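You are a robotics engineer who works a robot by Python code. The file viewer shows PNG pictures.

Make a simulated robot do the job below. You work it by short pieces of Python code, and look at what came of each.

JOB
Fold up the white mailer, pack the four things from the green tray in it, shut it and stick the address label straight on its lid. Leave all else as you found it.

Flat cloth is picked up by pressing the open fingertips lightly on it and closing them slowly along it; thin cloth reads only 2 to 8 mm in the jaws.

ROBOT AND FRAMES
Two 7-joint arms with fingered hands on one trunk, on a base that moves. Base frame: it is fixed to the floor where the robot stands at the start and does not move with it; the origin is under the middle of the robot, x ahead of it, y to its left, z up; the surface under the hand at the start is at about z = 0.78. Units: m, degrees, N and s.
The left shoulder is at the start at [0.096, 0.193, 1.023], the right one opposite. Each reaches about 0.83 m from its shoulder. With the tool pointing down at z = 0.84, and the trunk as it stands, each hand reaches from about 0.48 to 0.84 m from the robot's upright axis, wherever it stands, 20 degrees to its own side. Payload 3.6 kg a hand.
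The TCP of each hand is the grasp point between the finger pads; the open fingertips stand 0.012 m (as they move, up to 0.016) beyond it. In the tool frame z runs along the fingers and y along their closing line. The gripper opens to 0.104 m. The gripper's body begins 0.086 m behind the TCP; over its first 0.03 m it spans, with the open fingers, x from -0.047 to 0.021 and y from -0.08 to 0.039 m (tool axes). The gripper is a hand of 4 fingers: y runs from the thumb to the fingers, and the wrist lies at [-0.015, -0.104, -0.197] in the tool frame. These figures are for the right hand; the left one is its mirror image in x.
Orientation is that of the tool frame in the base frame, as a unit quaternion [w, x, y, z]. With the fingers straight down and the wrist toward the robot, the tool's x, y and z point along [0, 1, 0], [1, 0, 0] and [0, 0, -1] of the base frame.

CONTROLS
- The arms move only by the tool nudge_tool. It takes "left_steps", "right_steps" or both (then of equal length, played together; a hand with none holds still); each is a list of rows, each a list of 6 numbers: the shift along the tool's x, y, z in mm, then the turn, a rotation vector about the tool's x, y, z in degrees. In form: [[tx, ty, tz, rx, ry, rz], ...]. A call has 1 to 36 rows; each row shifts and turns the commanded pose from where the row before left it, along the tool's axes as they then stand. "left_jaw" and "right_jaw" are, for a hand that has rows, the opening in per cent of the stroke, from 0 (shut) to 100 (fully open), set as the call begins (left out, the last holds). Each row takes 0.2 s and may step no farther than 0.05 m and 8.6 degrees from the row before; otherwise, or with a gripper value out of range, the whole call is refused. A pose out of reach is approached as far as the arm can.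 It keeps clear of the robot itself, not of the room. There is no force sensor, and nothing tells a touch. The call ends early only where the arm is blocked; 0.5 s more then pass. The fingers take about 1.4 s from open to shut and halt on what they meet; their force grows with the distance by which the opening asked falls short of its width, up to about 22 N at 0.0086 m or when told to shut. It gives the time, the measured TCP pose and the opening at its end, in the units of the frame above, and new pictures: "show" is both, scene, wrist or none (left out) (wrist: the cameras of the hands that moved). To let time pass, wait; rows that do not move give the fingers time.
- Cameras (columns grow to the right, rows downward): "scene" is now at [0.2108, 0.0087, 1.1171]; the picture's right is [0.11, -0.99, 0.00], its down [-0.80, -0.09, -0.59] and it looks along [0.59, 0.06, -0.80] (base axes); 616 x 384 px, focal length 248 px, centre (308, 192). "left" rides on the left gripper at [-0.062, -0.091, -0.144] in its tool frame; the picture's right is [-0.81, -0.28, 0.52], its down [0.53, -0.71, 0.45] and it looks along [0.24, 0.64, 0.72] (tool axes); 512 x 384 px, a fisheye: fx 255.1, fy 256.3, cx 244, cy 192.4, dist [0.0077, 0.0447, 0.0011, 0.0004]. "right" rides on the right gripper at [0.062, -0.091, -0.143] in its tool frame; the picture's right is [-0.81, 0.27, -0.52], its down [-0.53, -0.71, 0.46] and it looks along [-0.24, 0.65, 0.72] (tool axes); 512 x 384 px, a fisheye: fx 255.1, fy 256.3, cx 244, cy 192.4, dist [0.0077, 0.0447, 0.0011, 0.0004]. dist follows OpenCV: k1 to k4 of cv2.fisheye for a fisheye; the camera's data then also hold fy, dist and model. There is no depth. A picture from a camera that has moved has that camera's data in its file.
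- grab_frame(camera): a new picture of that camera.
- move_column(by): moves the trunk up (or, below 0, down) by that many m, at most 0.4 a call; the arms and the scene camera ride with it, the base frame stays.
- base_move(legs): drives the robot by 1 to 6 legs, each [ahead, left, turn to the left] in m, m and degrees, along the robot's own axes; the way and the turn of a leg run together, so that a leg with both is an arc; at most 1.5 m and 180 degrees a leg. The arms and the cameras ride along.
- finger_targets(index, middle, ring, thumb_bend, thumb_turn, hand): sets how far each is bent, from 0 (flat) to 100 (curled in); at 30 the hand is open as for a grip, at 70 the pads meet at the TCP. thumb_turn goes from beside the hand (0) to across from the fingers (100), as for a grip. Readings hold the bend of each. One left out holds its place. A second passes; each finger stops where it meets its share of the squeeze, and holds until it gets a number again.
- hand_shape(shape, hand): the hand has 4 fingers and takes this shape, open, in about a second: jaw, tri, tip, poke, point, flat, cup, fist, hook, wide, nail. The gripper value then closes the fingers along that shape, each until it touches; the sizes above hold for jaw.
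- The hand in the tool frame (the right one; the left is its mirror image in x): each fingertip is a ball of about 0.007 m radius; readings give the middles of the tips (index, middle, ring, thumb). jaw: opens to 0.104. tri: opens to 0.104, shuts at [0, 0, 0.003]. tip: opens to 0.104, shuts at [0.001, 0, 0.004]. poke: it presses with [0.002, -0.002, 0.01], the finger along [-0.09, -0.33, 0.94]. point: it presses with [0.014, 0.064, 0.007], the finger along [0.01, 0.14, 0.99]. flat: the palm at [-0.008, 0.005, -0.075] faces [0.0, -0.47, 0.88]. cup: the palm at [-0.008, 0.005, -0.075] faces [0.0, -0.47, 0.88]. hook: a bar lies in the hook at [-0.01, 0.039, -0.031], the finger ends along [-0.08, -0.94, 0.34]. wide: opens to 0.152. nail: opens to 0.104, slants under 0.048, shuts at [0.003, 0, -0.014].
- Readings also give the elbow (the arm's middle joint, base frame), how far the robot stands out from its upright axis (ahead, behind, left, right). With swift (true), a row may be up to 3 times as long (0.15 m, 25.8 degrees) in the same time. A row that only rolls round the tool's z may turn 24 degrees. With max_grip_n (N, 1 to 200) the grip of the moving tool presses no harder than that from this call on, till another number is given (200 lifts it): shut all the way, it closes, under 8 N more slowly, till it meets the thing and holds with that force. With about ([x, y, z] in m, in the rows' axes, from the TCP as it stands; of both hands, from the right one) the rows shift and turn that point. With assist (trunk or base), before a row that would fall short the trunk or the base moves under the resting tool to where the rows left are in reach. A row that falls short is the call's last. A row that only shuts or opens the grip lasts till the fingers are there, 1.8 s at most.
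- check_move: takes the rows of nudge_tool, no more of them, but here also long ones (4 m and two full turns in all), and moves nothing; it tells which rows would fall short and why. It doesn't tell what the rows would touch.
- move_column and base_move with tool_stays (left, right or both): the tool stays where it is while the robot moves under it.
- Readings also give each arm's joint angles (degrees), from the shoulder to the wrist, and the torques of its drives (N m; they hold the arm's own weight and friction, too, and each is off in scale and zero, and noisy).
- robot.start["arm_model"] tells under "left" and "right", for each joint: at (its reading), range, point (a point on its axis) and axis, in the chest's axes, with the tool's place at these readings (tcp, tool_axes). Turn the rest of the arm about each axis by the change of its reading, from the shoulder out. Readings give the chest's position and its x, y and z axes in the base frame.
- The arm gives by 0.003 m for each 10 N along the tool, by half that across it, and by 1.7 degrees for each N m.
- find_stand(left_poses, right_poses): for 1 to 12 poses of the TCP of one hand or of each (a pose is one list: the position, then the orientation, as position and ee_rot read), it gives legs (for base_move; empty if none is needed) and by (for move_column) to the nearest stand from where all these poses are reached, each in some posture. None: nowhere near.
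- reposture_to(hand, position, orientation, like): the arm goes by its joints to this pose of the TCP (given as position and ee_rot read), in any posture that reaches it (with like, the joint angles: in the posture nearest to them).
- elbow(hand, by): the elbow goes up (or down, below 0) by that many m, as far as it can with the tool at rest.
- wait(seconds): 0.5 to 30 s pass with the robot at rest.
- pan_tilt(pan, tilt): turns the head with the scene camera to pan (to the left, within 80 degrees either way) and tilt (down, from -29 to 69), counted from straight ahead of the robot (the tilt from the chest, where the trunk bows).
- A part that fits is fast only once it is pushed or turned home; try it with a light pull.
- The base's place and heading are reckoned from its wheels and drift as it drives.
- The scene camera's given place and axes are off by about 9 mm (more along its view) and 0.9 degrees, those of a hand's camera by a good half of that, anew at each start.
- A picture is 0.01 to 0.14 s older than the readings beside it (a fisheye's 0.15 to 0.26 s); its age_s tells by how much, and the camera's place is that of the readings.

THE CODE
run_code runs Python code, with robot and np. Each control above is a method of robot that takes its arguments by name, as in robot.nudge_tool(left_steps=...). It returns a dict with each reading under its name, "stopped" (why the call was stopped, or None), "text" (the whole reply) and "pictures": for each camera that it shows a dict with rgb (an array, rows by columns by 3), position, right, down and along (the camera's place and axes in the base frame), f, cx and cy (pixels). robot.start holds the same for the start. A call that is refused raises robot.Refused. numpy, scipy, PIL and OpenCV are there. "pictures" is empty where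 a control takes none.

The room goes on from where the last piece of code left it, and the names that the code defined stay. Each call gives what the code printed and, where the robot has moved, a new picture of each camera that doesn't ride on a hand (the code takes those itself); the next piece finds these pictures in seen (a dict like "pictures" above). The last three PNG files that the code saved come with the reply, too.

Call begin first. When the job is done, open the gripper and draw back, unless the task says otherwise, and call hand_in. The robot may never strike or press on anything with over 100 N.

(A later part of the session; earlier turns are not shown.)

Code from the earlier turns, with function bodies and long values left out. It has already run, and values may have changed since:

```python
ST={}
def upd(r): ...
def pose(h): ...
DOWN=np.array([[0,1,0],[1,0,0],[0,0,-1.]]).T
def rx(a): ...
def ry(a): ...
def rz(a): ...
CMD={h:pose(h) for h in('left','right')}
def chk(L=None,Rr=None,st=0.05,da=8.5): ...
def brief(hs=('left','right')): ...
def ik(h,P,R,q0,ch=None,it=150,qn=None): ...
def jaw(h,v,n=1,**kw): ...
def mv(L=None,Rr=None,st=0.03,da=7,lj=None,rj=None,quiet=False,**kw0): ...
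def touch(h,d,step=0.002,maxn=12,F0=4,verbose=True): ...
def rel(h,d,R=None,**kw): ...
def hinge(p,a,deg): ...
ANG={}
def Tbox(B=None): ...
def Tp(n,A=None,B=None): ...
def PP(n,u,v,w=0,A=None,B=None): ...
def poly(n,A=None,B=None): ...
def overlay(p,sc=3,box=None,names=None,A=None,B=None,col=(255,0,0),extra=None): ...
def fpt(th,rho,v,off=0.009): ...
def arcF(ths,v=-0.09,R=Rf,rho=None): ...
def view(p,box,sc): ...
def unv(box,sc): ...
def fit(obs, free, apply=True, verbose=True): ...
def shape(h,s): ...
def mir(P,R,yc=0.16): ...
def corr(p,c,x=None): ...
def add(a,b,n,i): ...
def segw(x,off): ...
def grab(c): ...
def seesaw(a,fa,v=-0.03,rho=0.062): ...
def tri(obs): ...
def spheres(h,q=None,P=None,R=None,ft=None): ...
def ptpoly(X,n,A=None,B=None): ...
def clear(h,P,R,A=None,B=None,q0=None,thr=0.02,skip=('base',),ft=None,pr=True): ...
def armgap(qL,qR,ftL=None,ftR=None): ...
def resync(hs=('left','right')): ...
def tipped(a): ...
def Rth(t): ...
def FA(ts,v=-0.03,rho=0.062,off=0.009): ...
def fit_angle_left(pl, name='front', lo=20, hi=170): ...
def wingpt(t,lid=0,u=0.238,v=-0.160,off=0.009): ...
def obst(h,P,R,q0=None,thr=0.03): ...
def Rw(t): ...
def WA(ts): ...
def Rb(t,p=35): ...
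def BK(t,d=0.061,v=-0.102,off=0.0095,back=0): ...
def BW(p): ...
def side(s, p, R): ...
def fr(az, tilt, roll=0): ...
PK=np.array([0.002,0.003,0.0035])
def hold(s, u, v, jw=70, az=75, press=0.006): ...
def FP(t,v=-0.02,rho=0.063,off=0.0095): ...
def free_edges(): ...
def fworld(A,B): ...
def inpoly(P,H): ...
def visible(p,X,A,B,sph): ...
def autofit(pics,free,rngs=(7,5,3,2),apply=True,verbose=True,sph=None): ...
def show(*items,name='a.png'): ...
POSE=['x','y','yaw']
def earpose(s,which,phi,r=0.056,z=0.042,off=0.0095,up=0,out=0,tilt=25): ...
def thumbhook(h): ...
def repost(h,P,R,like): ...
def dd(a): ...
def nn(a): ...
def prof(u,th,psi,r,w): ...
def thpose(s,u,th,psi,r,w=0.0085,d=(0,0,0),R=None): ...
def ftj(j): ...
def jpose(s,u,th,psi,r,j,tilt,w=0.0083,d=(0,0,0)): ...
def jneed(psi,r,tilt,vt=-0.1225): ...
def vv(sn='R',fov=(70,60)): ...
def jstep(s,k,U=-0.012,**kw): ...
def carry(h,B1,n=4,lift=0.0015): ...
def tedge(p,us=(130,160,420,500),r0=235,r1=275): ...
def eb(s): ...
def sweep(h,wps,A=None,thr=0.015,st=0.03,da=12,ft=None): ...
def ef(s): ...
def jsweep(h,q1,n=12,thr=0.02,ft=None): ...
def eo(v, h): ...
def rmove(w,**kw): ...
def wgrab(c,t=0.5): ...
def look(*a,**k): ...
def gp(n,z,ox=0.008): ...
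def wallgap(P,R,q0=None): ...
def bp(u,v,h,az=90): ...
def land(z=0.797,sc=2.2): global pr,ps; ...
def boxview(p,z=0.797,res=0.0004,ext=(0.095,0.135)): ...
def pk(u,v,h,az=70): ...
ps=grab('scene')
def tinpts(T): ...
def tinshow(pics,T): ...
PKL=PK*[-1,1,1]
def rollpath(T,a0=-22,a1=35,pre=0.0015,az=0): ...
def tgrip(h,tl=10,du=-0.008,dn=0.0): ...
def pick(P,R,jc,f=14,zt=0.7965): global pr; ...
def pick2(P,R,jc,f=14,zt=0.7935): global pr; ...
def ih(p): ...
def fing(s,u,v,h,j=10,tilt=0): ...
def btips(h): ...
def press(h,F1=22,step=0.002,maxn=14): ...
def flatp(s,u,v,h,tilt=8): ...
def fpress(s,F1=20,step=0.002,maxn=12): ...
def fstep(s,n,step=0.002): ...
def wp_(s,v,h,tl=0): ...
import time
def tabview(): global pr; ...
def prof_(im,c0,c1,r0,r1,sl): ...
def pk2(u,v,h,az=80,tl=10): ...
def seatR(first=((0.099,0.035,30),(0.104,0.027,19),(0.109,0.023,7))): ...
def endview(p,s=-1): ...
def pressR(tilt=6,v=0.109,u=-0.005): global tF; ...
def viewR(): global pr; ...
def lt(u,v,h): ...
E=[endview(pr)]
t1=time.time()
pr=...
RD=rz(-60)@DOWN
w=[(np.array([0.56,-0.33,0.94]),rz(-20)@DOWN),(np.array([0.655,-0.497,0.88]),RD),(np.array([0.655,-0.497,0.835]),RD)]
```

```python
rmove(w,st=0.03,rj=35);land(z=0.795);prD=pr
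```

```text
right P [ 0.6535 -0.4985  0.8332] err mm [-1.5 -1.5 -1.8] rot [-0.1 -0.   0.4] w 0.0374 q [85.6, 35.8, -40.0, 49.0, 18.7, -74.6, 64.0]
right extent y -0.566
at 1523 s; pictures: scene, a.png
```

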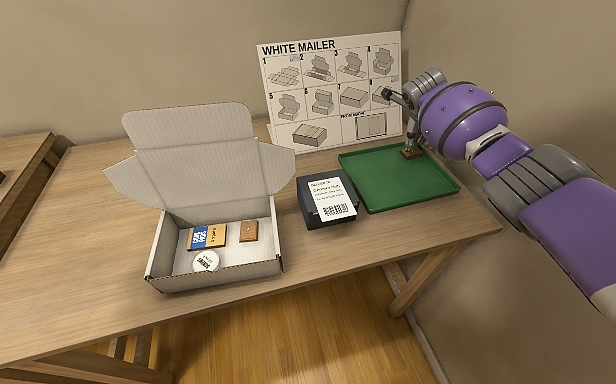

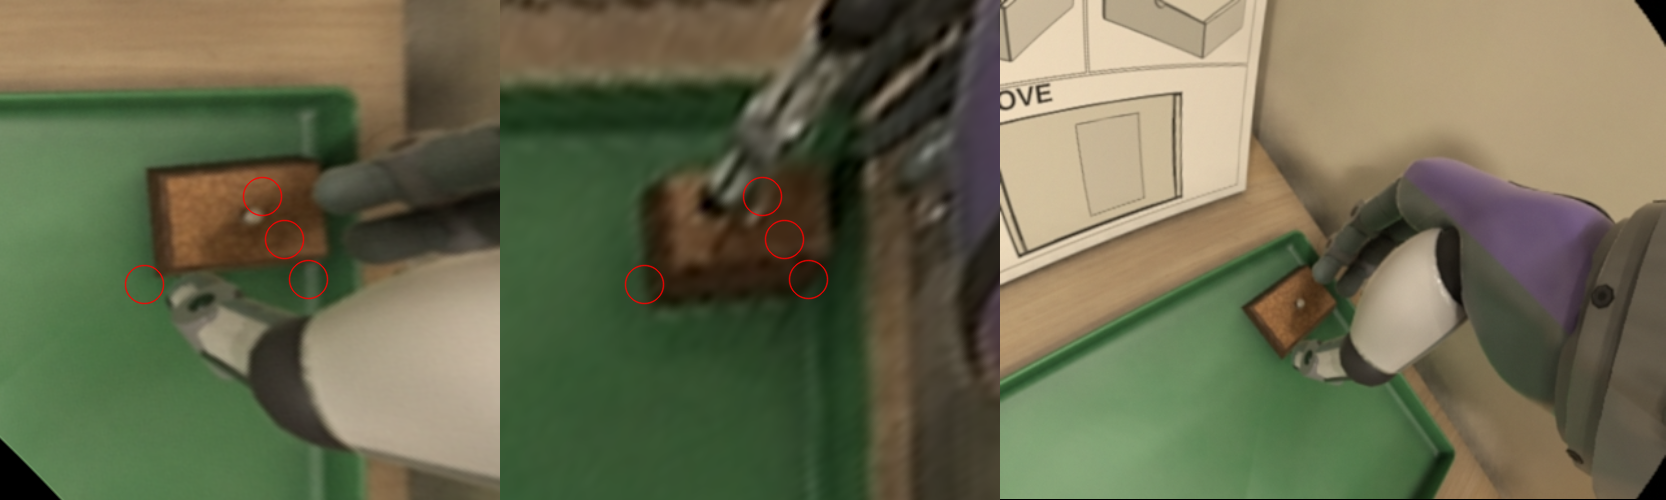

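```python
P=np.array([0.6608,-0.4998,0.815]);rmove([(P,RD)],st=0.008)
touch('right',[0,0,-1],step=0.0015,maxn=8,F0=2.5)
zc=pose('right')[0][2];print(zc)
P=np.array([0.6608,-0.4998,zc+0.0015]);mv(Rr=(P,RD),quiet=True)
mv(Rr=(P+0.04*np.array([-0.5,0.866,0]),RD),st=0.005)
land(z=0.795)
```

```text
right P [ 0.662  -0.5004  0.8157] err mm [ 1.2 -0.6  0.7] rot [-0.1 -0.   0.4] w 0.0374 q [87.3, 32.6, -40.5, 40.6, 17.6, -69.2, 63.0]
right extent y -0.569
cmd [ 0.6608 -0.4998  0.812 ] P [ 0.661  -0.5011  0.8117] F [ 0.1 -0.2 -0.6] [56.0, 56.0, 56.0, 56.0, 100.0]
cmd [ 0.6608 -0.4998  0.8105] P [ 0.6613 -0.5001  0.8099] F [ 0.2  0.  -0.6] [56.0, 56.0, 56.0, 56.0, 100.0]
cmd [ 0.6608 -0.4998  0.809 ] P [ 0.6617 -0.4998  0.8076] F [-0.1  0.1 -0.4] [56.0, 56.0, 56.0, 56.0, 100.0]
cmd [ 0.6608 -0.4998  0.8075] P [ 0.6623 -0.5001  0.8085] F [ 0.3 -0.7  1.1] [56.0, 56.0, 56.0, 56.0, 100.0]
cmd [ 0.6608 -0.4998  0.806 ] P [ 0.6622 -0.5001  0.809 ] F [ 2.8 -1.5  3.9] [56.0, 56.0, 56.0, 56.0, 100.0]
0.809
right P [ 0.6412 -0.4649  0.8116] err mm [0.4 0.3 1.1] rot [ 0.1 -0.1 -0.2] w 0.0375 q [80.9, 36.3, -41.8, 56.8, 18.5, -77.6, 70.7]
at 1531 s; pictures: scene, a.png
```

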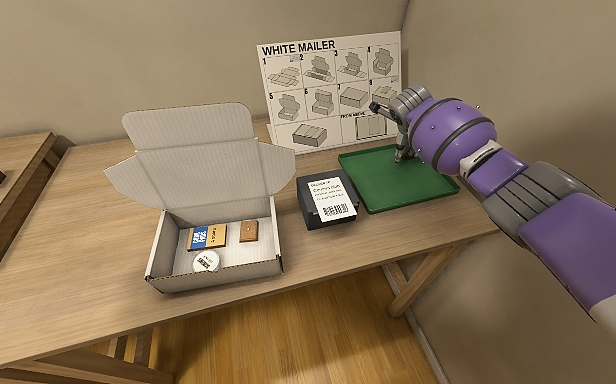

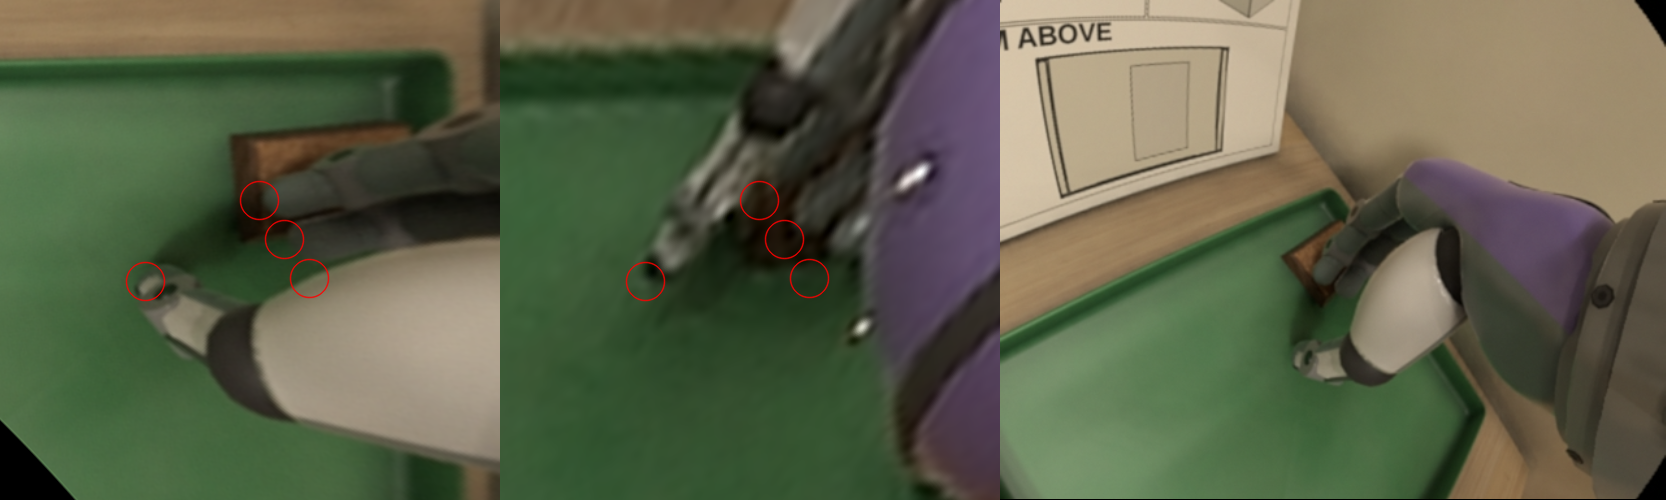

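```python
P=np.array([0.6608,-0.4998,0.8068])
mv(Rr=[(CMD['right'][0]+[0,0,0.01],RD),(P+[0,0,0.013],RD)],st=0.012,quiet=True);mv(Rr=(P,RD),st=0.003)
mv(Rr=(P+0.035*np.array([-0.5,0.866,0]),RD),st=0.004)
land(z=0.795)
```

```text
right P [ 0.6621 -0.5013  0.808 ] err mm [ 1.3 -1.5  1.2] rot [-0.1 -0.3 -0.1] w 0.036 q [87.3, 32.1, -41.5, 38.7, 17.9, -67.5, 64.0]
right P [ 0.646  -0.4697  0.8083] err mm [ 2.7 -0.2  1.5] rot [ 0.  -0.1 -0.1] w 0.036 q [81.4, 35.2, -40.8, 54.0, 17.4, -76.0, 69.5]
at 1536 s; pictures: scene, a.png
```

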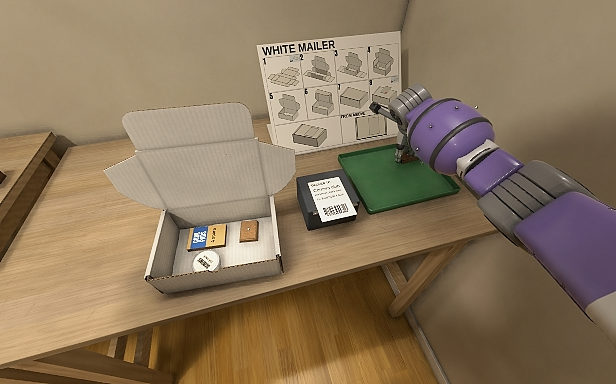

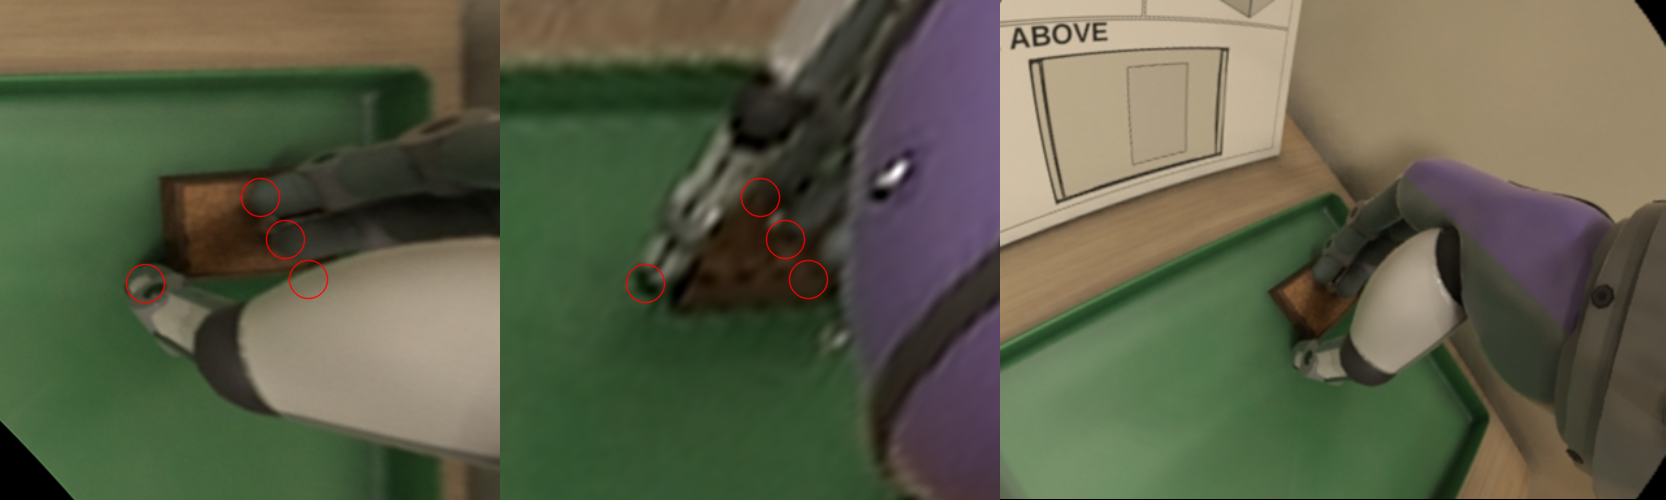

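```python
mv(Rr=(P+0.09*np.array([-0.5,0.866,0]),RD),st=0.005)
rel('right',[0.002,-0.003,0.03],st=0.01,quiet=True)
RD2=rz(-86)@ry(-1)@DOWN
rmove([(np.array([0.622,-0.437,0.838]),RD2)],rj=70);land(z=0.7955)
```

```text
right P [ 0.6183 -0.4231  0.8084] err mm [ 2.5 -1.2  1.6] rot [ 0.1 -0.2 -0.2] w 0.0366 q [75.8, 38.1, -42.5, 71.2, 17.6, -85.8, 77.9]
right P [ 0.6236 -0.4364  0.8366] err mm [ 1.6  0.6 -1.4] rot [0.1 0.2 0.2] w 0.0731 q [85.2, 28.9, -40.4, 54.4, 10.2, -98.3, 91.3]
right extent y -0.51
at 1542 s; pictures: scene, a.png
```

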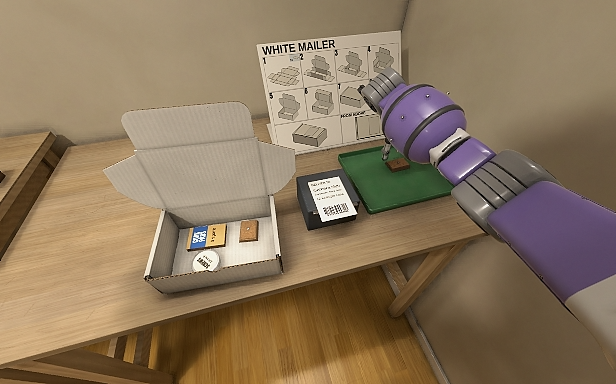

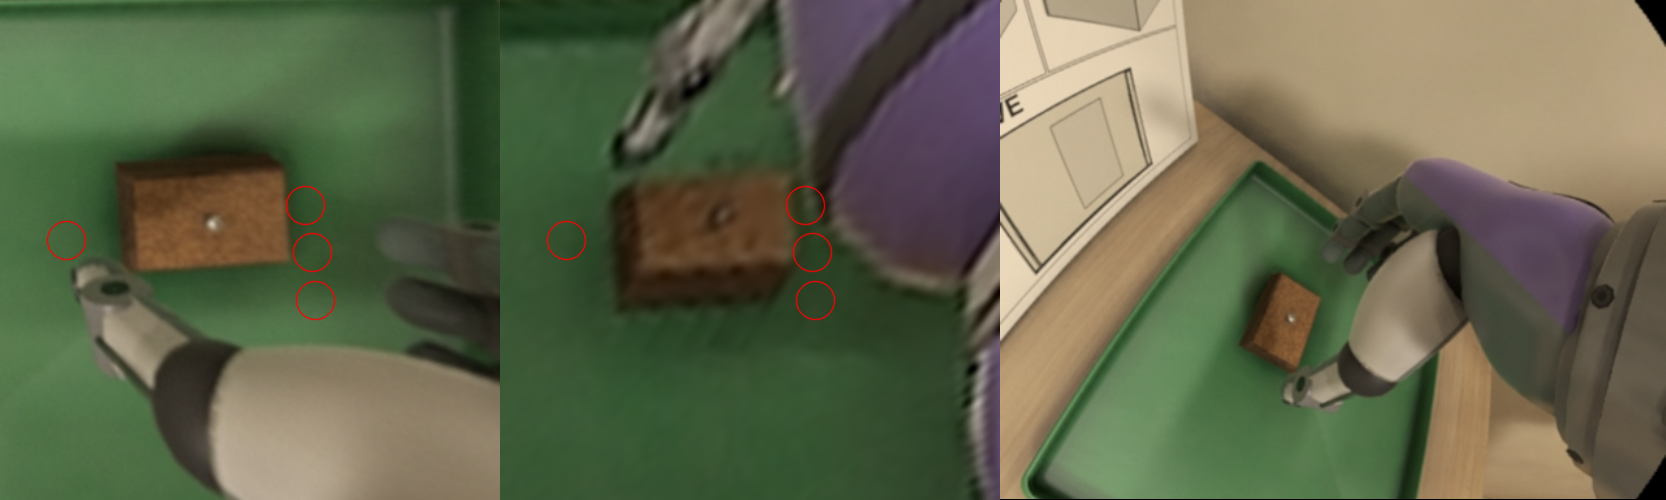

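```python
rmove([(np.array([0.6285,-0.4447,0.83]),RD2)],st=0.01)
pick2([0.6285,-0.4447,0],RD2,44,zt=0.7945)
a=pr
P=np.array([0.59,-0.40,0.818])
if ST['right_width']>0.048:
    rmove([(P,rz(-45)@DOWN),(P,rz(0)@DOWN)],st=0.01)
    mv(Rr=[(P+[0,0,0.015],None),(P,None),(P+[0,0.015,0.015],None),(P,None)],st=0.02,quiet=True)
    pr=wgrab('right',3);print(ST['right_width'],ST['right_fingertips'])
    show(ih(a),ih(pr),name='b.png')
```

```text
right P [ 0.6293 -0.4437  0.8295] err mm [ 0.8  1.  -0.5] rot [0.1 0.2 0.4] w 0.0731 q [86.3, 27.8, -40.6, 49.7, 9.8, -94.9, 90.5]
right extent y -0.517
right P [ 0.6272 -0.4448  0.8075] err mm [-1.3 -0.1 -0.5] rot [0.1 0.3 0.4] w 0.0731 q [85.1, 26.8, -40.7, 46.9, 9.1, -91.9, 91.4]
right extent y -0.517
right P [ 0.6298 -0.4462  0.7961] err mm [ 1.3 -1.5  1.6] rot [ 0.4 -0.1 -0.1] w 0.0732 q [85.3, 25.5, -40.5, 43.2, 8.7, -89.1, 91.9]
right extent y -0.518
0.0513 [[0.0062, 0.0317, 0.0039], [-0.0113, 0.0324, 0.0047], [-0.0277, 0.0274, 0.0003], [-0.0004, -0.0364, 0.0032]] [ 0.6294 -0.4442  0.796 ]
0.0502
0.0502 [[0.0069, 0.031, 0.0043], [-0.0105, 0.032, 0.0035], [-0.0271, 0.0273, 0.0015], [0.0004, -0.0357, 0.0029]]
right P [ 0.5916 -0.3999  0.8173] err mm [ 1.6  0.1 -0.7] rot [0.2 0.  0.1] w 0.0501 q [68.2, 56.0, -42.5, 84.2, 52.2, -54.4, 20.9]
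right extent y -0.548
0.0501 [[0.0069, 0.031, 0.0043], [-0.0114, 0.0305, 0.0041], [-0.0266, 0.026, 0.0008], [0.0004, -0.0357, 0.0029]]
at 1561 s; pictures: scene, a.png, b.png
```

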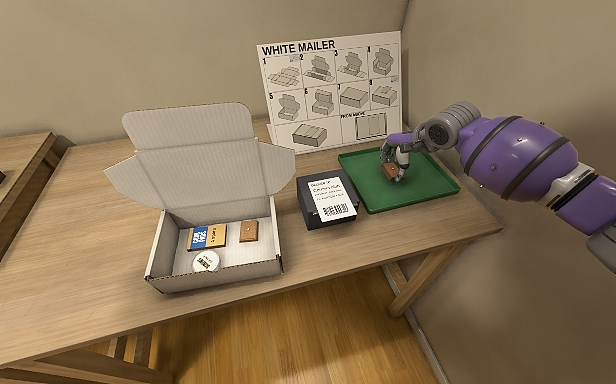

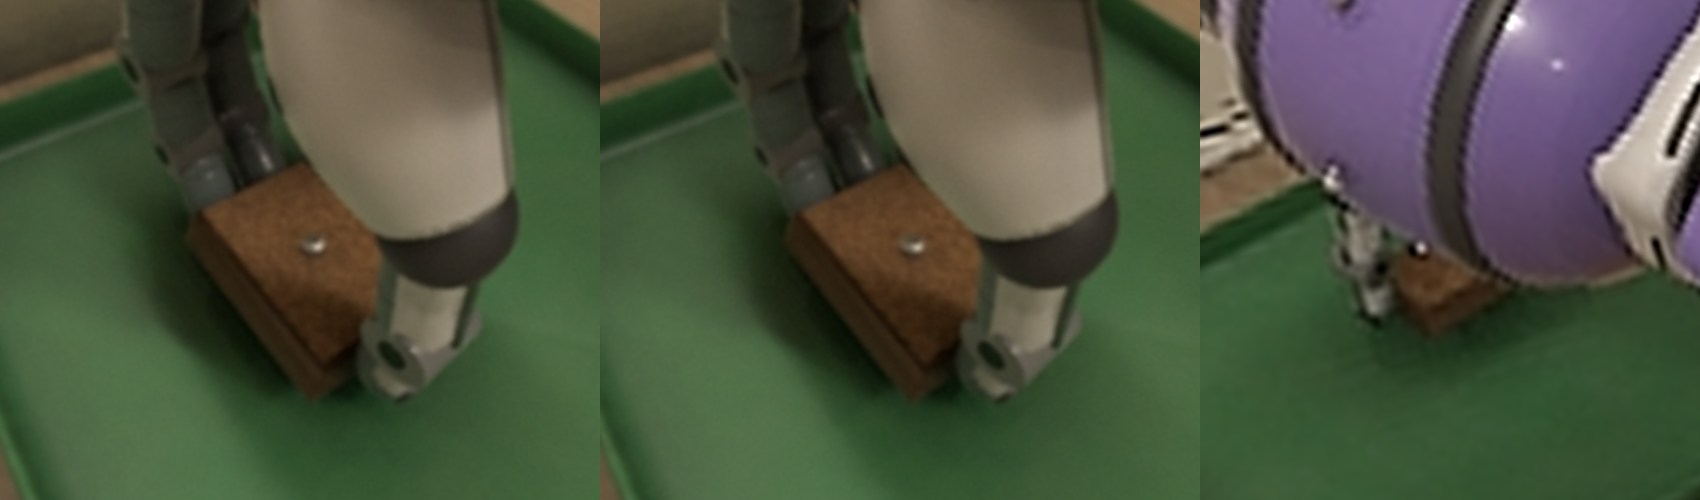

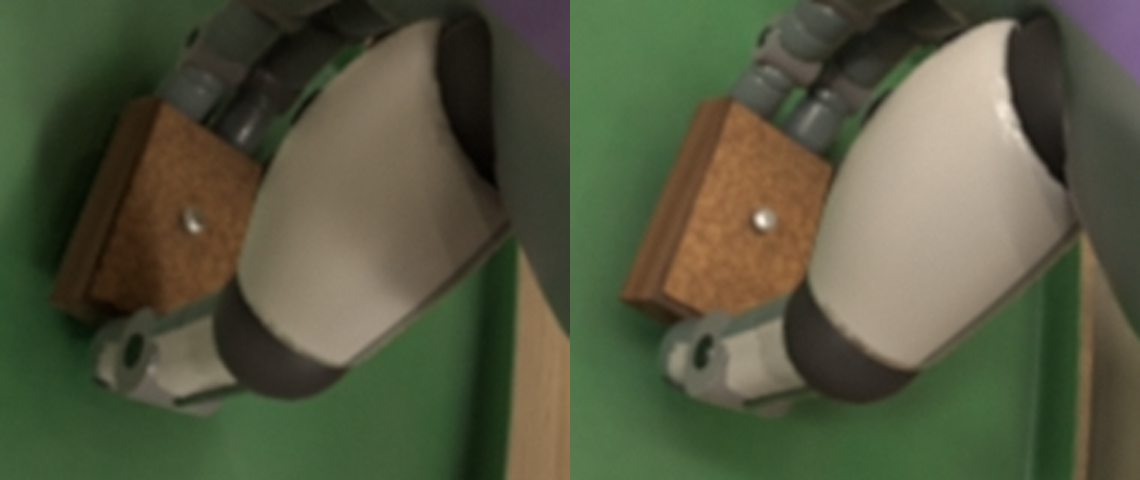

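```python
w=[(np.array([0.55,-0.35,0.885]),rz(10)@DOWN),(np.array([0.45,-0.16,0.892]),rz(50)@DOWN),bp(-0.028,-0.044,0.108,90),bp(-0.026,-0.044,0.035,90)]
o,ob=sweep('right',w+[bp(-0.026,-0.044,0.0135,90)],thr=0.012,ft=ftj(56),st=0.015)
if all(v>0 for v in o.values()) and all(v>5 for k,v in ob.items() if 'block' in k):
    mv(Rr=w,st=0.022);print(ST['right_width'])
    pr=wgrab('right');a=pr
    mv(Rr=bp(-0.026,-0.044,0.0138,90),st=0.004)
    jaw('right',59);upd(robot.wait(seconds=0.5))
    mv(Rr=[bp(-0.026,-0.043,0.04,90),bp(-0.026,-0.04,0.12,80)],st=0.015,quiet=True)
    rmove([(np.array([0.42,-0.15,0.96]),rz(45)@DOWN)],rj=20)
    SC=(80,80,340,310);look(POSE+['lid','front']);show(a['rgb'],boxview(ps),overlay(ps,2.2,SC))
```

```text
sweep {'thumb-topR': 10, 'thumb-inR': 9, 'thumb-fearR': 12} {'index-block': 14, 'middle-block': 15, 'ring-block': 18, 'thumb-block': 16, 'index-table': 3, 'middle-table': 3, 'ring-table': 6, 'thumb-table': 3} (283, 'index', 'palm') [ 75.  25. -63.  97.  69. -65. -29.]
right P [0.4493 0.0019 0.8148] err mm [-0.4 -1.8 -1.7] rot [ 0.   0.1 -0. ] w 0.0498 q [77.4, 26.1, -63.1, 98.8, 70.4, -66.3, -26.5]
0.0498
right P [0.4491 0.0038 0.7951] err mm [-0.6  0.1 -0.2] rot [ 0.   0.1 -0. ] w 0.0504 q [75.8, 25.5, -63.8, 96.6, 69.5, -64.4, -28.5]
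right P [ 0.4196 -0.1505  0.9581] err mm [-0.4 -0.5 -1.9] rot [-0.  -0.1 -0.2] w 0.0213 q [78.0, 55.2, -44.1, 133.8, 66.8, -78.0, 21.5]
right extent y -0.545
{'x': 0.4798, 'y': 0.0448, 'yaw': -4.6, 'lid': -5.9, 'front': 87.4} n 498 med 0.48 inl 0.73 {'lid': 0, 'front': 94}
at 1575 s; pictures: scene, a.png
```

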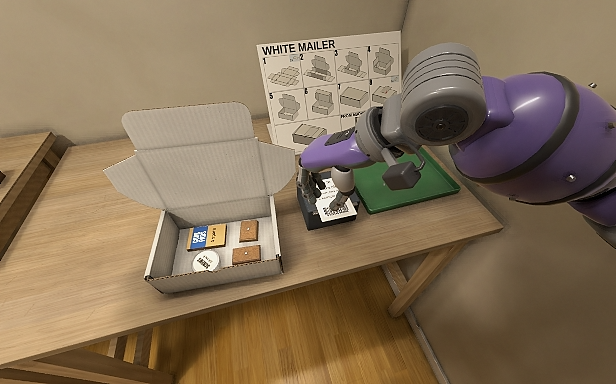

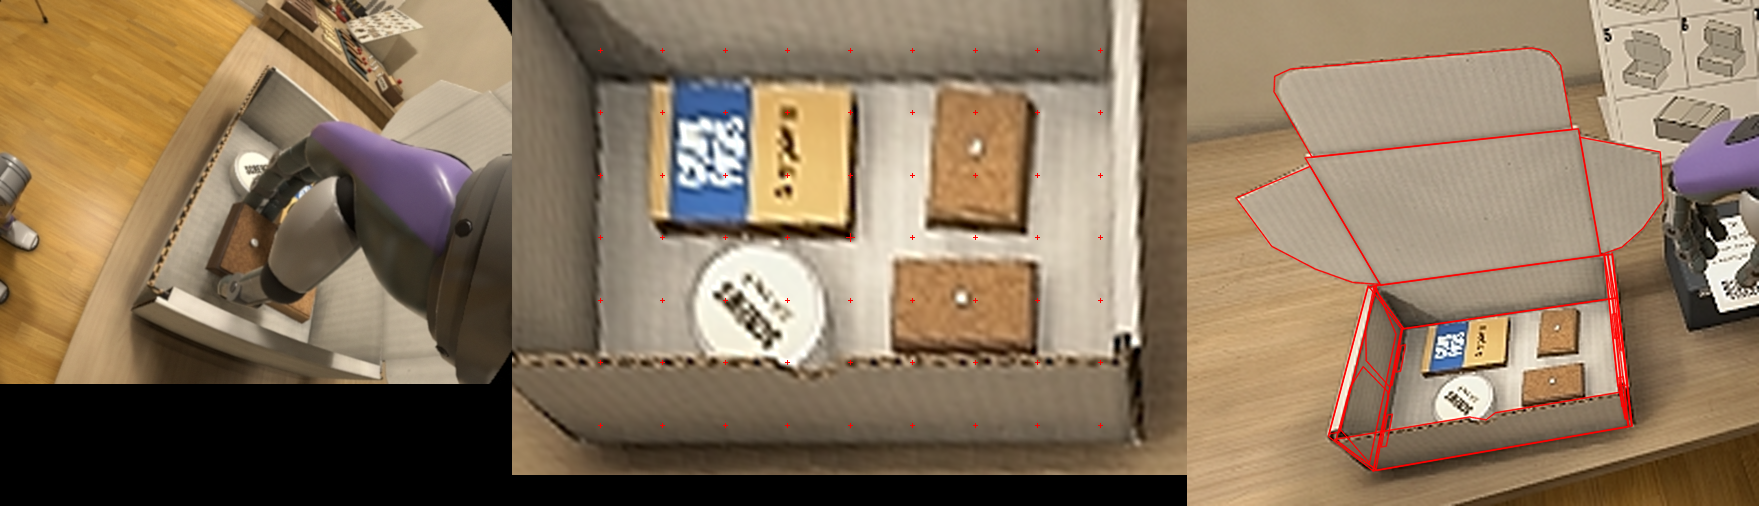

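```python
rmove([(np.array([0.40,-0.22,0.98]),rz(30)@DOWN)])
r=upd(robot.base_move(legs=[[-0.035,0.082,0]]));print(r['stopped'],ST['robot x, y, heading']);resync()
upd(robot.pan_tilt(pan=0,tilt=45))
brief()
Pm=np.array([0.33,0.36,0.98]);Rm=rz(-55)@DOWN
q1,e=ik('left',Pm,Rm,[88,87,-58,126,104,-58,-24]);print(q1.round(0),e)
o,ob=jsweep('left',q1)
if not o and not ob: repost('left',Pm,Rm,q1)
SC=(170,50,450,300);look(POSE+['lid','front','wingL','wingR','tuck'],'left',rngs=(9,6,4,2));print(ST['trunk travel left (down, up)'],ST['chest position'])
```

```text
WALL? -0.5911000000000001 True
right P [ 0.4009 -0.219   0.9799] err mm [ 0.9  1.  -0.1] rot [-0.1 -0.2  0.2] w 0.0213 q [72.7, 71.8, -35.5, 140.7, 69.8, -74.5, 31.8]
right extent y -0.591
None [-0.0421, 0.0486, 0.2]
left resync mm [-33.2  79.    2. ] [-0.18 -0.02  0.2 ]
right resync mm [-36.5  79.3   1.1] [-0.05 -0.2   0.23]
left P [0.3157 0.4195 1.0022] err mm [ 0.2 -0.   1.3] rot [ 0.  -0.1  0.1] w 0.0107 q [34.4, 143.0, -42.7, 127.3, 15.0, 22.7, 87.5]
right P [ 0.3638 -0.1396  0.9804] err mm [ 0.3  1.1 -0.7] rot [-0.1 -0.  -0.1] w 0.0213 q [72.8, 71.7, -35.5, 140.6, 70.0, -74.7, 31.8]
[ 87. 101. -59. 125. 116. -55. -37.] 6.083111545734776e-06
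jsweep {} {}
left P [0.3299 0.3605 0.9797] err mm [-0.1  0.5 -0.3] rot [ 0.   0.  -0.1] w 0.0107 q [81.9, 101.6, -55.1, 124.6, 116.8, -54.0, -37.9]
{'x': 0.4789, 'y': 0.0447, 'yaw': -4.7, 'lid': -6.9, 'front': 86.6, 'wingL': 1.7, 'wingR': 6.7, 'tuck': 3.7} n 523 med 0.4 inl 0.77 {'lid': 0, 'front': 97, 'wingL': 60, 'wingR': 53, 'tuck': 69}
[-0.395, 0.141] [0.0122, 0.0472, 1.172]
at 1583 s; pictures: scene, a.png
```

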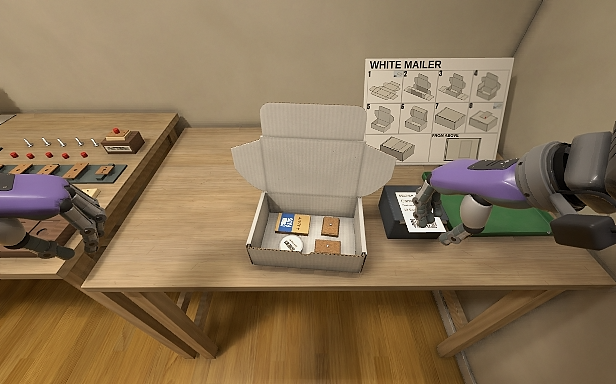

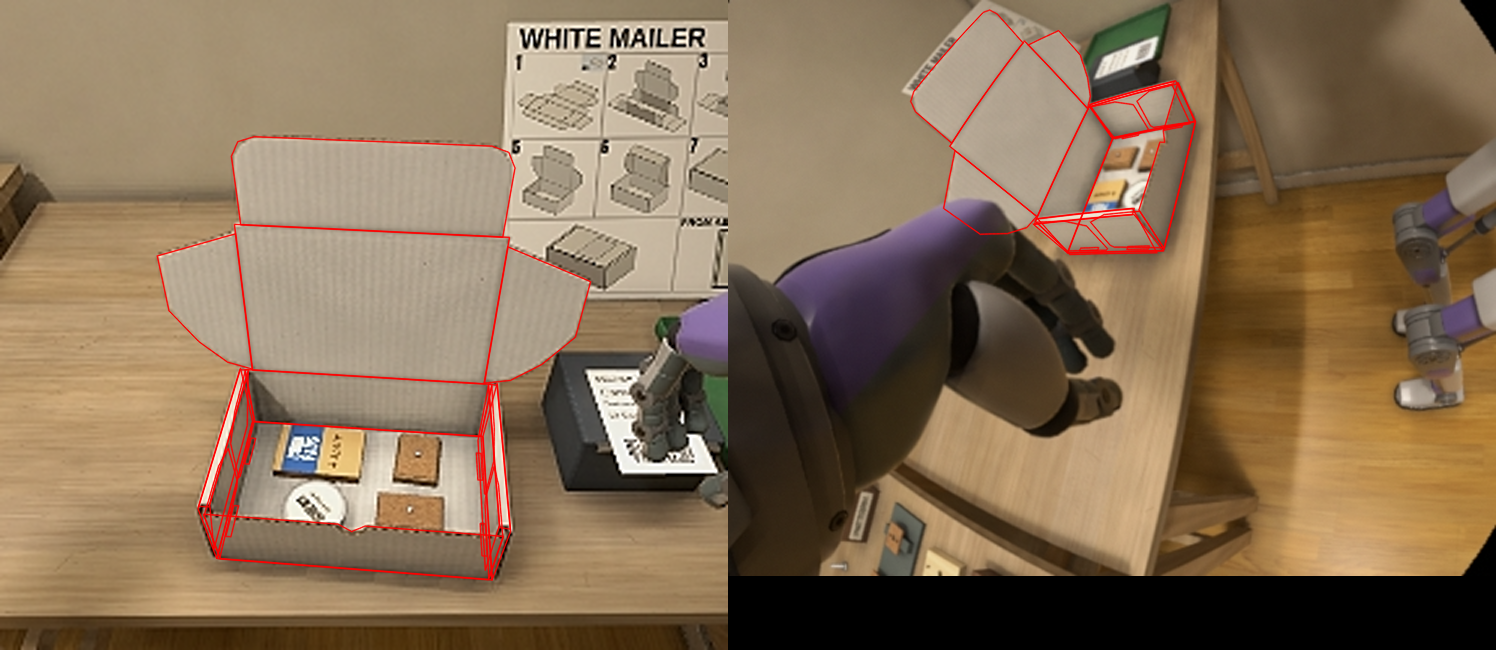

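```python
ps=grab('scene')
from PIL import Image
im=overlay(ps,sc=3,box=SC)
print(type(im))
show(im)
print(ST['text'][:1500])
import dis
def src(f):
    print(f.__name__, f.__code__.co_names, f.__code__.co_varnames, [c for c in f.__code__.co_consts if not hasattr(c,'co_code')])
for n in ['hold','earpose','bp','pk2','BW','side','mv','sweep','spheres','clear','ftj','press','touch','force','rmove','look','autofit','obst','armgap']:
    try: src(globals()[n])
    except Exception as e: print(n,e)
```

```text
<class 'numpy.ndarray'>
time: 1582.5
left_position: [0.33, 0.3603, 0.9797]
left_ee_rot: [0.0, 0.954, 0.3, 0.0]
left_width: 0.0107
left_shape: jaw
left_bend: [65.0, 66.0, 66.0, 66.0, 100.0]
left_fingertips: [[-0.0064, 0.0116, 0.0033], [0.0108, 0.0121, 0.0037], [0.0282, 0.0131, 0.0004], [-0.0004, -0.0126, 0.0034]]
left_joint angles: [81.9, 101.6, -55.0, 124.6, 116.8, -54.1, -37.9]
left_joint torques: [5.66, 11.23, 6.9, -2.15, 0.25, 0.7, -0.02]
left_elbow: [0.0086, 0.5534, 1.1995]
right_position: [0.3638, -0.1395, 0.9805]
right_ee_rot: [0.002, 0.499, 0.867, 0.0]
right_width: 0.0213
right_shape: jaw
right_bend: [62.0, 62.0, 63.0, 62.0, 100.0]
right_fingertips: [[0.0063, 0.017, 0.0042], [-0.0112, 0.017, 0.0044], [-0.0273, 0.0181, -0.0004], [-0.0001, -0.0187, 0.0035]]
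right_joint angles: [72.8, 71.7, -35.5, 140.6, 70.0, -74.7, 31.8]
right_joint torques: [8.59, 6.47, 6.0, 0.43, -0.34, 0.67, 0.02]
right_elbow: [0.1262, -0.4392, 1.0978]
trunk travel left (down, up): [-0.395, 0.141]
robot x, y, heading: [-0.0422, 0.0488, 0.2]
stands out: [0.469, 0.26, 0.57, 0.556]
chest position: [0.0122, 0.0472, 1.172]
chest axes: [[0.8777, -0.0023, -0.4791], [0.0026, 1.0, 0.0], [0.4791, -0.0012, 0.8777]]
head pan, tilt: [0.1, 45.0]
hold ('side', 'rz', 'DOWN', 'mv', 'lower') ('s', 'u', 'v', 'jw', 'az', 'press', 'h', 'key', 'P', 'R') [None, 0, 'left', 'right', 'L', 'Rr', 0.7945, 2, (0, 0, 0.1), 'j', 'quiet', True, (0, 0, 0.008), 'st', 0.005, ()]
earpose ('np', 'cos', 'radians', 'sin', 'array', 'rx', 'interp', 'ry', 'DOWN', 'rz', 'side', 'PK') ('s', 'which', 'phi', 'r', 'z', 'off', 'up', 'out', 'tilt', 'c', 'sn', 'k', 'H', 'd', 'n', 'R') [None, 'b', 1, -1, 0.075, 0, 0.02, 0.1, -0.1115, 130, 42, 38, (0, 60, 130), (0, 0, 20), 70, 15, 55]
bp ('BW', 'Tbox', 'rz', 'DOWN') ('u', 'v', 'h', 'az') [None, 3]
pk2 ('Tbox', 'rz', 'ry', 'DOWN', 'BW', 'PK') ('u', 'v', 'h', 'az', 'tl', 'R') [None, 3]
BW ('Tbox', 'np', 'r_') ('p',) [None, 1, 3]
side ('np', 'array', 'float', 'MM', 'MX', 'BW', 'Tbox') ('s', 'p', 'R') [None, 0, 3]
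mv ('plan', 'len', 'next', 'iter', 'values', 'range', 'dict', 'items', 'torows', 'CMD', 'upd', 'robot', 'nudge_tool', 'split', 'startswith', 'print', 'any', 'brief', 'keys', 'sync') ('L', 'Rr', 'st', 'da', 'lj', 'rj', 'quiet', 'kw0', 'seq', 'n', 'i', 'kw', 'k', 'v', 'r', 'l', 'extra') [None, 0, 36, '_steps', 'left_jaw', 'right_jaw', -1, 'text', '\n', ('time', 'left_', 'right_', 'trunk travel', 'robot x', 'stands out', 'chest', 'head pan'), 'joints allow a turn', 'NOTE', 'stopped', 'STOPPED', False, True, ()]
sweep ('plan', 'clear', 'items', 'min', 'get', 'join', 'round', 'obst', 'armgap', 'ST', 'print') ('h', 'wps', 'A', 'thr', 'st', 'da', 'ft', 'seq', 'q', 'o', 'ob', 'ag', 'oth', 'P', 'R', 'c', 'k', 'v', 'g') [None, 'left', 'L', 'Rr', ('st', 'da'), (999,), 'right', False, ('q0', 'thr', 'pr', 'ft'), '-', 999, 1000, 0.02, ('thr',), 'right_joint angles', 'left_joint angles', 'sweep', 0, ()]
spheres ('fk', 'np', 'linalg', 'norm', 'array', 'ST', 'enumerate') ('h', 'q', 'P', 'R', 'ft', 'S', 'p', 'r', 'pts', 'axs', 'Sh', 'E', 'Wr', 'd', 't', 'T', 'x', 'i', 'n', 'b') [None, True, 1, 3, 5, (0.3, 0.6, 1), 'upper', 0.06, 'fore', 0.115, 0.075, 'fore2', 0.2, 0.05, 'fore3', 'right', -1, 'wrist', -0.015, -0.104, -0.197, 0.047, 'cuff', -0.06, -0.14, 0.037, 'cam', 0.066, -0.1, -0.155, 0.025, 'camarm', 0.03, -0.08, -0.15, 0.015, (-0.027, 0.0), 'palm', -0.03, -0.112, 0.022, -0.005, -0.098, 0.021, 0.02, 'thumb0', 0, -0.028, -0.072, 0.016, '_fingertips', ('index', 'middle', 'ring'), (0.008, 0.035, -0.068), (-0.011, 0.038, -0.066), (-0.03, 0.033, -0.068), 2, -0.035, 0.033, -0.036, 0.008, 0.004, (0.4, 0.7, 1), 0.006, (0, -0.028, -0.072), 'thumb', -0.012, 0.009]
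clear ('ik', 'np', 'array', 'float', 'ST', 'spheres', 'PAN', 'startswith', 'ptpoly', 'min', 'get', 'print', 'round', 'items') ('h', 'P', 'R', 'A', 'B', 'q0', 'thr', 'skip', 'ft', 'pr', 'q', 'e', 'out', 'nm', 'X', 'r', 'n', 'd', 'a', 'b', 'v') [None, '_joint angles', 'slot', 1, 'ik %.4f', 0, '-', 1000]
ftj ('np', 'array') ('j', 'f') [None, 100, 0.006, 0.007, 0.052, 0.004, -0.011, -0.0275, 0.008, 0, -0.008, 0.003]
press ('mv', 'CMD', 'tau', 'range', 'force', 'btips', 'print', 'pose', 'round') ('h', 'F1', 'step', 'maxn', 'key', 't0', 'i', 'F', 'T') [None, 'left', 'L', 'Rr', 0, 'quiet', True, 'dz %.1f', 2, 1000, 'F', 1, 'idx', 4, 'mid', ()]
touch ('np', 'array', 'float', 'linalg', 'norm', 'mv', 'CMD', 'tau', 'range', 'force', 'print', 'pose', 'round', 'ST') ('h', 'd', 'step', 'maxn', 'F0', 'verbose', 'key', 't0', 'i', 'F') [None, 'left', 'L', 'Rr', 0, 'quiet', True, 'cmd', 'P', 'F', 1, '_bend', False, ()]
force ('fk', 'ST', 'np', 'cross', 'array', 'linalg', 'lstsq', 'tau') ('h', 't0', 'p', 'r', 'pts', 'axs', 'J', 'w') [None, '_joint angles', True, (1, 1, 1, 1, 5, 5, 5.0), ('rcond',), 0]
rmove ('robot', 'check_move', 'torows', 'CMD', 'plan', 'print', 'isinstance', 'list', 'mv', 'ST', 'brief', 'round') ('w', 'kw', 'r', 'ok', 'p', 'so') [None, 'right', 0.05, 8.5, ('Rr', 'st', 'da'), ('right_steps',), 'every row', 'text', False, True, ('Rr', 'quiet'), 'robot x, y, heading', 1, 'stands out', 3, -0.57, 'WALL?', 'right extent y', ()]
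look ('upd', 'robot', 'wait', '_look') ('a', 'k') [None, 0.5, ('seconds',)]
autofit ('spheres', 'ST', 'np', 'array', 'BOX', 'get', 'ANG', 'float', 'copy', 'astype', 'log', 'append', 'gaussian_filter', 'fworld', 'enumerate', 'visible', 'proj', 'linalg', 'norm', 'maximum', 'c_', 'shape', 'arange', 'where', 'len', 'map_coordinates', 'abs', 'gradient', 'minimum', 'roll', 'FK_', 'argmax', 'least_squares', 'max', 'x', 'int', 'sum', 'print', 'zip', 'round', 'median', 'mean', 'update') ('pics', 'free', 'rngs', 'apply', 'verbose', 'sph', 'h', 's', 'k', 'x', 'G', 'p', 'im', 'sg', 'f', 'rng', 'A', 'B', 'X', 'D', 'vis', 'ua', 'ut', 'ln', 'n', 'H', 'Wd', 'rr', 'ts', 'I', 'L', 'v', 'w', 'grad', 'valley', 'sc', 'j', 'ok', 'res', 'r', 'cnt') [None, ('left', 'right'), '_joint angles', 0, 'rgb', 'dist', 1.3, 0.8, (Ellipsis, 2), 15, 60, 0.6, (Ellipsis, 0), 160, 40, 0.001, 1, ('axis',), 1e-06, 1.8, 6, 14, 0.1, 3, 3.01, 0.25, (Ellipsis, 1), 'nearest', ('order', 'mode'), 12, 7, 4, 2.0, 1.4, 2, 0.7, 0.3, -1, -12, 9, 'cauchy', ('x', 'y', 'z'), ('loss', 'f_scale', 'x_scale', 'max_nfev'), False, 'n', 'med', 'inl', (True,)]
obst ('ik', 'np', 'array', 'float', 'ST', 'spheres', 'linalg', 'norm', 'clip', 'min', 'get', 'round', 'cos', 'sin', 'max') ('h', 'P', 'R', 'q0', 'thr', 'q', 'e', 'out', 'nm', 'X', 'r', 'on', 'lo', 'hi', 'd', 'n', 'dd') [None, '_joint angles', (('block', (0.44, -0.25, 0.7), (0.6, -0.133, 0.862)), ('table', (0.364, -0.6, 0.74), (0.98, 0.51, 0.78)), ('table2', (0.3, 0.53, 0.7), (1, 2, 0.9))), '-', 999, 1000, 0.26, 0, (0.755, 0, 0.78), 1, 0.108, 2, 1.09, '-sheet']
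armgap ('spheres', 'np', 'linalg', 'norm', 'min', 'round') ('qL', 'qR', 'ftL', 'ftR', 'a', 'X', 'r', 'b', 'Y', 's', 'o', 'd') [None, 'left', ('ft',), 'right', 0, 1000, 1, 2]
at 1583 s; pictures: a.png
```

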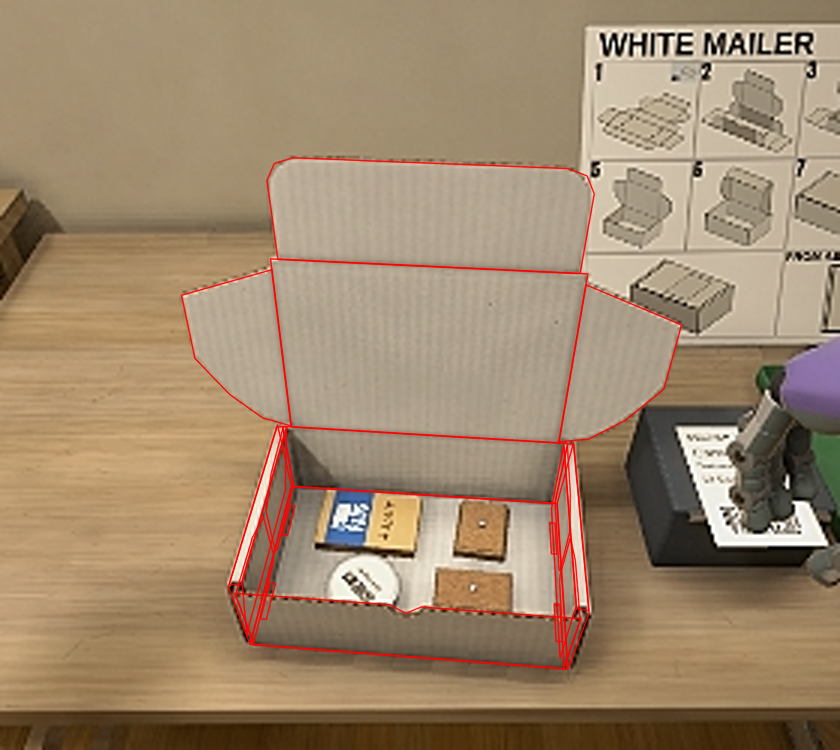

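```python
im=boxview(ps,0.790)
show(im)
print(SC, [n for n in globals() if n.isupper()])
```

```text
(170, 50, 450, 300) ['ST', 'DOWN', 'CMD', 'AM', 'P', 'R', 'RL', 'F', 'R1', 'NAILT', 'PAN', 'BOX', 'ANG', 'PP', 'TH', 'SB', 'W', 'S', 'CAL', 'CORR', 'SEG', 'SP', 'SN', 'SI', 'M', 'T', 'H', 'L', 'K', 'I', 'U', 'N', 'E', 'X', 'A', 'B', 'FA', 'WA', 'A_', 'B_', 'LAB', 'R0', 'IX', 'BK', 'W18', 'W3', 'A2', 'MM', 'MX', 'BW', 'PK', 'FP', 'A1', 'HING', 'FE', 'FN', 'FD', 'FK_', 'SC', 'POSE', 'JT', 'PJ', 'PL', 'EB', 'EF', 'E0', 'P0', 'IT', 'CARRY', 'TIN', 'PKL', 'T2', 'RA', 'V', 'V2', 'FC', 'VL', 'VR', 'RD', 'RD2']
at 1583 s; pictures: a.png
```

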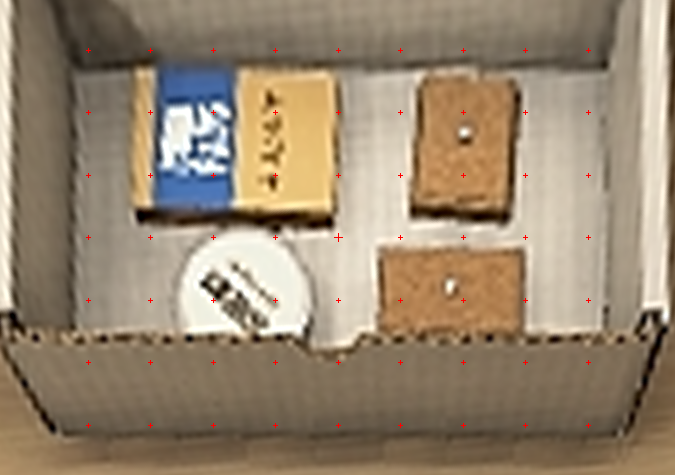

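```python
shape('left','poke'); shape('right','poke')
print(ST['left_fingertips'],ST['right_fingertips'],ST['left_bend'],ST['right_bend'])
print(PP('wingL',0.23,0.157,0),PP('wingL',0.23,0.157,0.01))
print(pk2(0,0,0.01,0,10))
print(side(1,[0,-0.1,0.1],rx(45)@DOWN), side(-1,[0,-0.1,0.1],rx(45)@DOWN))
print(Tbox())
```

```text
[[-0.0019, 0.0012, 0.0026], [0.009, -0.004, -0.0466], [0.0247, -0.0064, -0.0553], [-0.0063, -0.003, -0.0412]] [[0.0022, 0.0049, 0.0036], [-0.0085, -0.0031, -0.0416], [-0.0247, -0.0056, -0.0509], [0.0116, 0.0027, -0.0387]] [71.0, 93.0, 95.0, 100.0, 100.0] [70.0, 90.0, 92.0, 100.0, 93.0]
[0.5718 0.1946 0.9362] [0.5618 0.1951 0.9372]
(array([0.4764, 0.0429, 0.7955]), array([[ 0.0815,  0.9815, -0.1731],
       [ 0.9967, -0.0803,  0.0142],
       [ 0.    , -0.1736, -0.9848]]))
(array([0.4871, 0.1444, 0.8815]), array([[ 0.0577,  0.9967, -0.0577],
       [ 0.7048, -0.0815, -0.7048],
       [-0.7071,  0.    , -0.7071]])) (array([ 0.4707, -0.055 ,  0.8815]), array([[ 0.0577,  0.9967,  0.0577],
       [ 0.7048, -0.0815,  0.7048],
       [ 0.7071,  0.    , -0.7071]]))
[[ 0.9967  0.0815  0.      0.4789]
 [-0.0815  0.9967  0.      0.0447]
 [ 0.      0.      1.      0.7815]
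 [ 0.      0.      0.      1.    ]]
at 1586 s; pictures: scene
```

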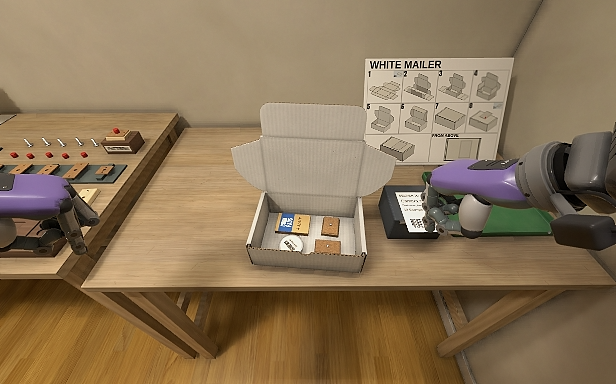

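```python
def HN(s): return 'left' if s>0 else 'right'
def KY(s): return 'L' if s>0 else 'Rr'
def tipat(s,pw,Rr_):
    # Rr_: right-hand orientation in box frame (mirrored for left); pw world point of the index ball centre
    R=side(s,[0,0,0],Rr_)[1]
    return (np.array(pw)-R@(PKL if s>0 else PK),R)
def wingpt(s,phi,ss=0.08,d=0.052,lid=None,off=0.008):
    A=dict(ANG); n='wingL' if s>0 else 'wingR'; A[n]=phi
    if lid is not None: A['lid']=lid
    return PP(n,0.15+ss,s*(0.105+d),-off,A=A),A
def evalpath(h,poses,As=None,q0=None,thr=0.015,ft=None):
    q=np.array(ST[h+'_joint angles'] if q0 is None else q0,float); out={}; qs=[]
    for i,(P,R) in enumerate(poses):
        q,e=ik(h,P,R,q); qs.append(q.copy())
        A=ANG if As is None else As[i]
        c=clear(h,P,R,A=A,q0=q,thr=thr,pr=False,ft=ft)
        print(i,np.round(q).astype(int),np.round(e,4),c if not isinstance(c,tuple) else c[0],obst(h,P,R,q0=q,thr=0.02))
    return qs
for Rw in [rx(45)@DOWN, rz(30)@rx(45)@DOWN, rz(90)@ry(-30)@DOWN, rz(70)@ry(-30)@DOWN]:
    print('---')
    ps_=[];As=[]
    for phi in [-8,20,45,70,95]:
        p,A=wingpt(1,phi); ps_.append(tipat(1,p,Rw)); As.append(A)
    qs=evalpath('left',ps_,As)
```

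```text
---
0 [ 86  50 -57  83  94 -43  28] 0.0 [ 85.7295  49.6164 -57.1288  83.334   94.1676 -42.9282  27.6723] {}
1 [ 84  54 -57  91  93 -41  32] 0.0 [ 83.7859  54.2951 -57.21    90.6302  92.8804 -41.234   31.5772] {}
2 [ 83  57 -58  97  90 -39  37] 0.0 [ 82.6948  57.3398 -57.9692  97.1277  89.6877 -39.4178  37.0751] {}
3 [ 82  58 -59 102  85 -38  44] 0.0 [ 82.4365  58.499  -59.1542 102.445   84.5435 -38.1643  43.9816] {}
4 [ 83  57 -60 106  78 -38  51] 0.0 [ 82.8097  57.4074 -60.3045 105.6394  78.4917 -38.0799  50.9448] {}
---
0 [ 97  30 -53  41 113 -77 -21] 0.0 [ 96.7775  30.2914 -53.4917  40.8353 113.361  -77.1483 -20.6528] {}
1 [ 92  37 -53  55 114 -74 -15] 0.0 [ 92.3212  37.1353 -52.8443  55.0502 113.9523 -73.9833 -14.7395] {}
2 [ 89  41 -53  65 114 -71 -10] 0.0 [ 89.2147  41.4147 -52.6149  65.4178 113.9531 -70.6763  -9.96  ] {}
3 [ 87  44 -53  73 113 -67  -6] 0.0 [ 87.2934  43.6313 -52.9412  73.1265 113.1558 -67.316   -5.5823] {}
4 [ 87  44 -54  78 112 -64  -2] 0.0 [ 86.7213  43.6058 -53.8203  77.5788 111.618  -64.4843  -1.8534] {}
---
0 [103  21 -53  18 122 -97 -99] 0.0126 [102.945   20.4615 -51.4706  17.8633 120.3752 -97.2517 -98.6297] {}
1 [ 99  27 -52  31 123 -95 -93] 0.0 [ 98.5958  26.558  -51.9182  31.2342 123.3281 -94.5402 -93.4236] {}
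2 [ 93  33 -51  49 125 -89 -86] 0.0 [ 92.8698  33.156  -50.5799  48.5874 124.8608 -88.7836 -86.3233] {}
3 [ 90  36 -50  59 125 -84 -82] 0.0 [ 89.6253  36.0974 -50.1407  58.8147 125.2786 -84.1728 -81.9063] {}
4 [ 88  36 -50  64 125 -80 -79] 0.0 [ 88.216   36.3987 -50.4176  64.3192 124.8048 -80.4953 -78.9033] {}
---
0 [ 89  38 -51  58 123 -67 -75] 0.0 [ 89.0628  38.0639 -50.5344  58.1048 123.2557 -67.4207 -75.3491] {}
1 [ 85  43 -50  68 124 -64 -72] 0.0 [ 85.4548  43.4007 -49.8566  68.2201 123.8158 -64.3121 -72.0008] {}
2 [ 83  47 -50  77 124 -61 -69] 0.0 [ 82.73    47.0151 -49.706   76.6705 123.6689 -60.6414 -68.7286] {}
3 [ 81  49 -50  83 123 -57 -65] 0.0 [ 81.1455  48.8775 -50.2628  83.3469 122.5677 -56.7704 -65.302 ] {}
4 [ 81  49 -52  87 121 -53 -62] 0.0 [ 80.9719  48.6856 -51.5407  87.3842 120.5435 -53.4052 -61.9343] {}
at 1586 s; pictures: none, as the robot has not moved
```

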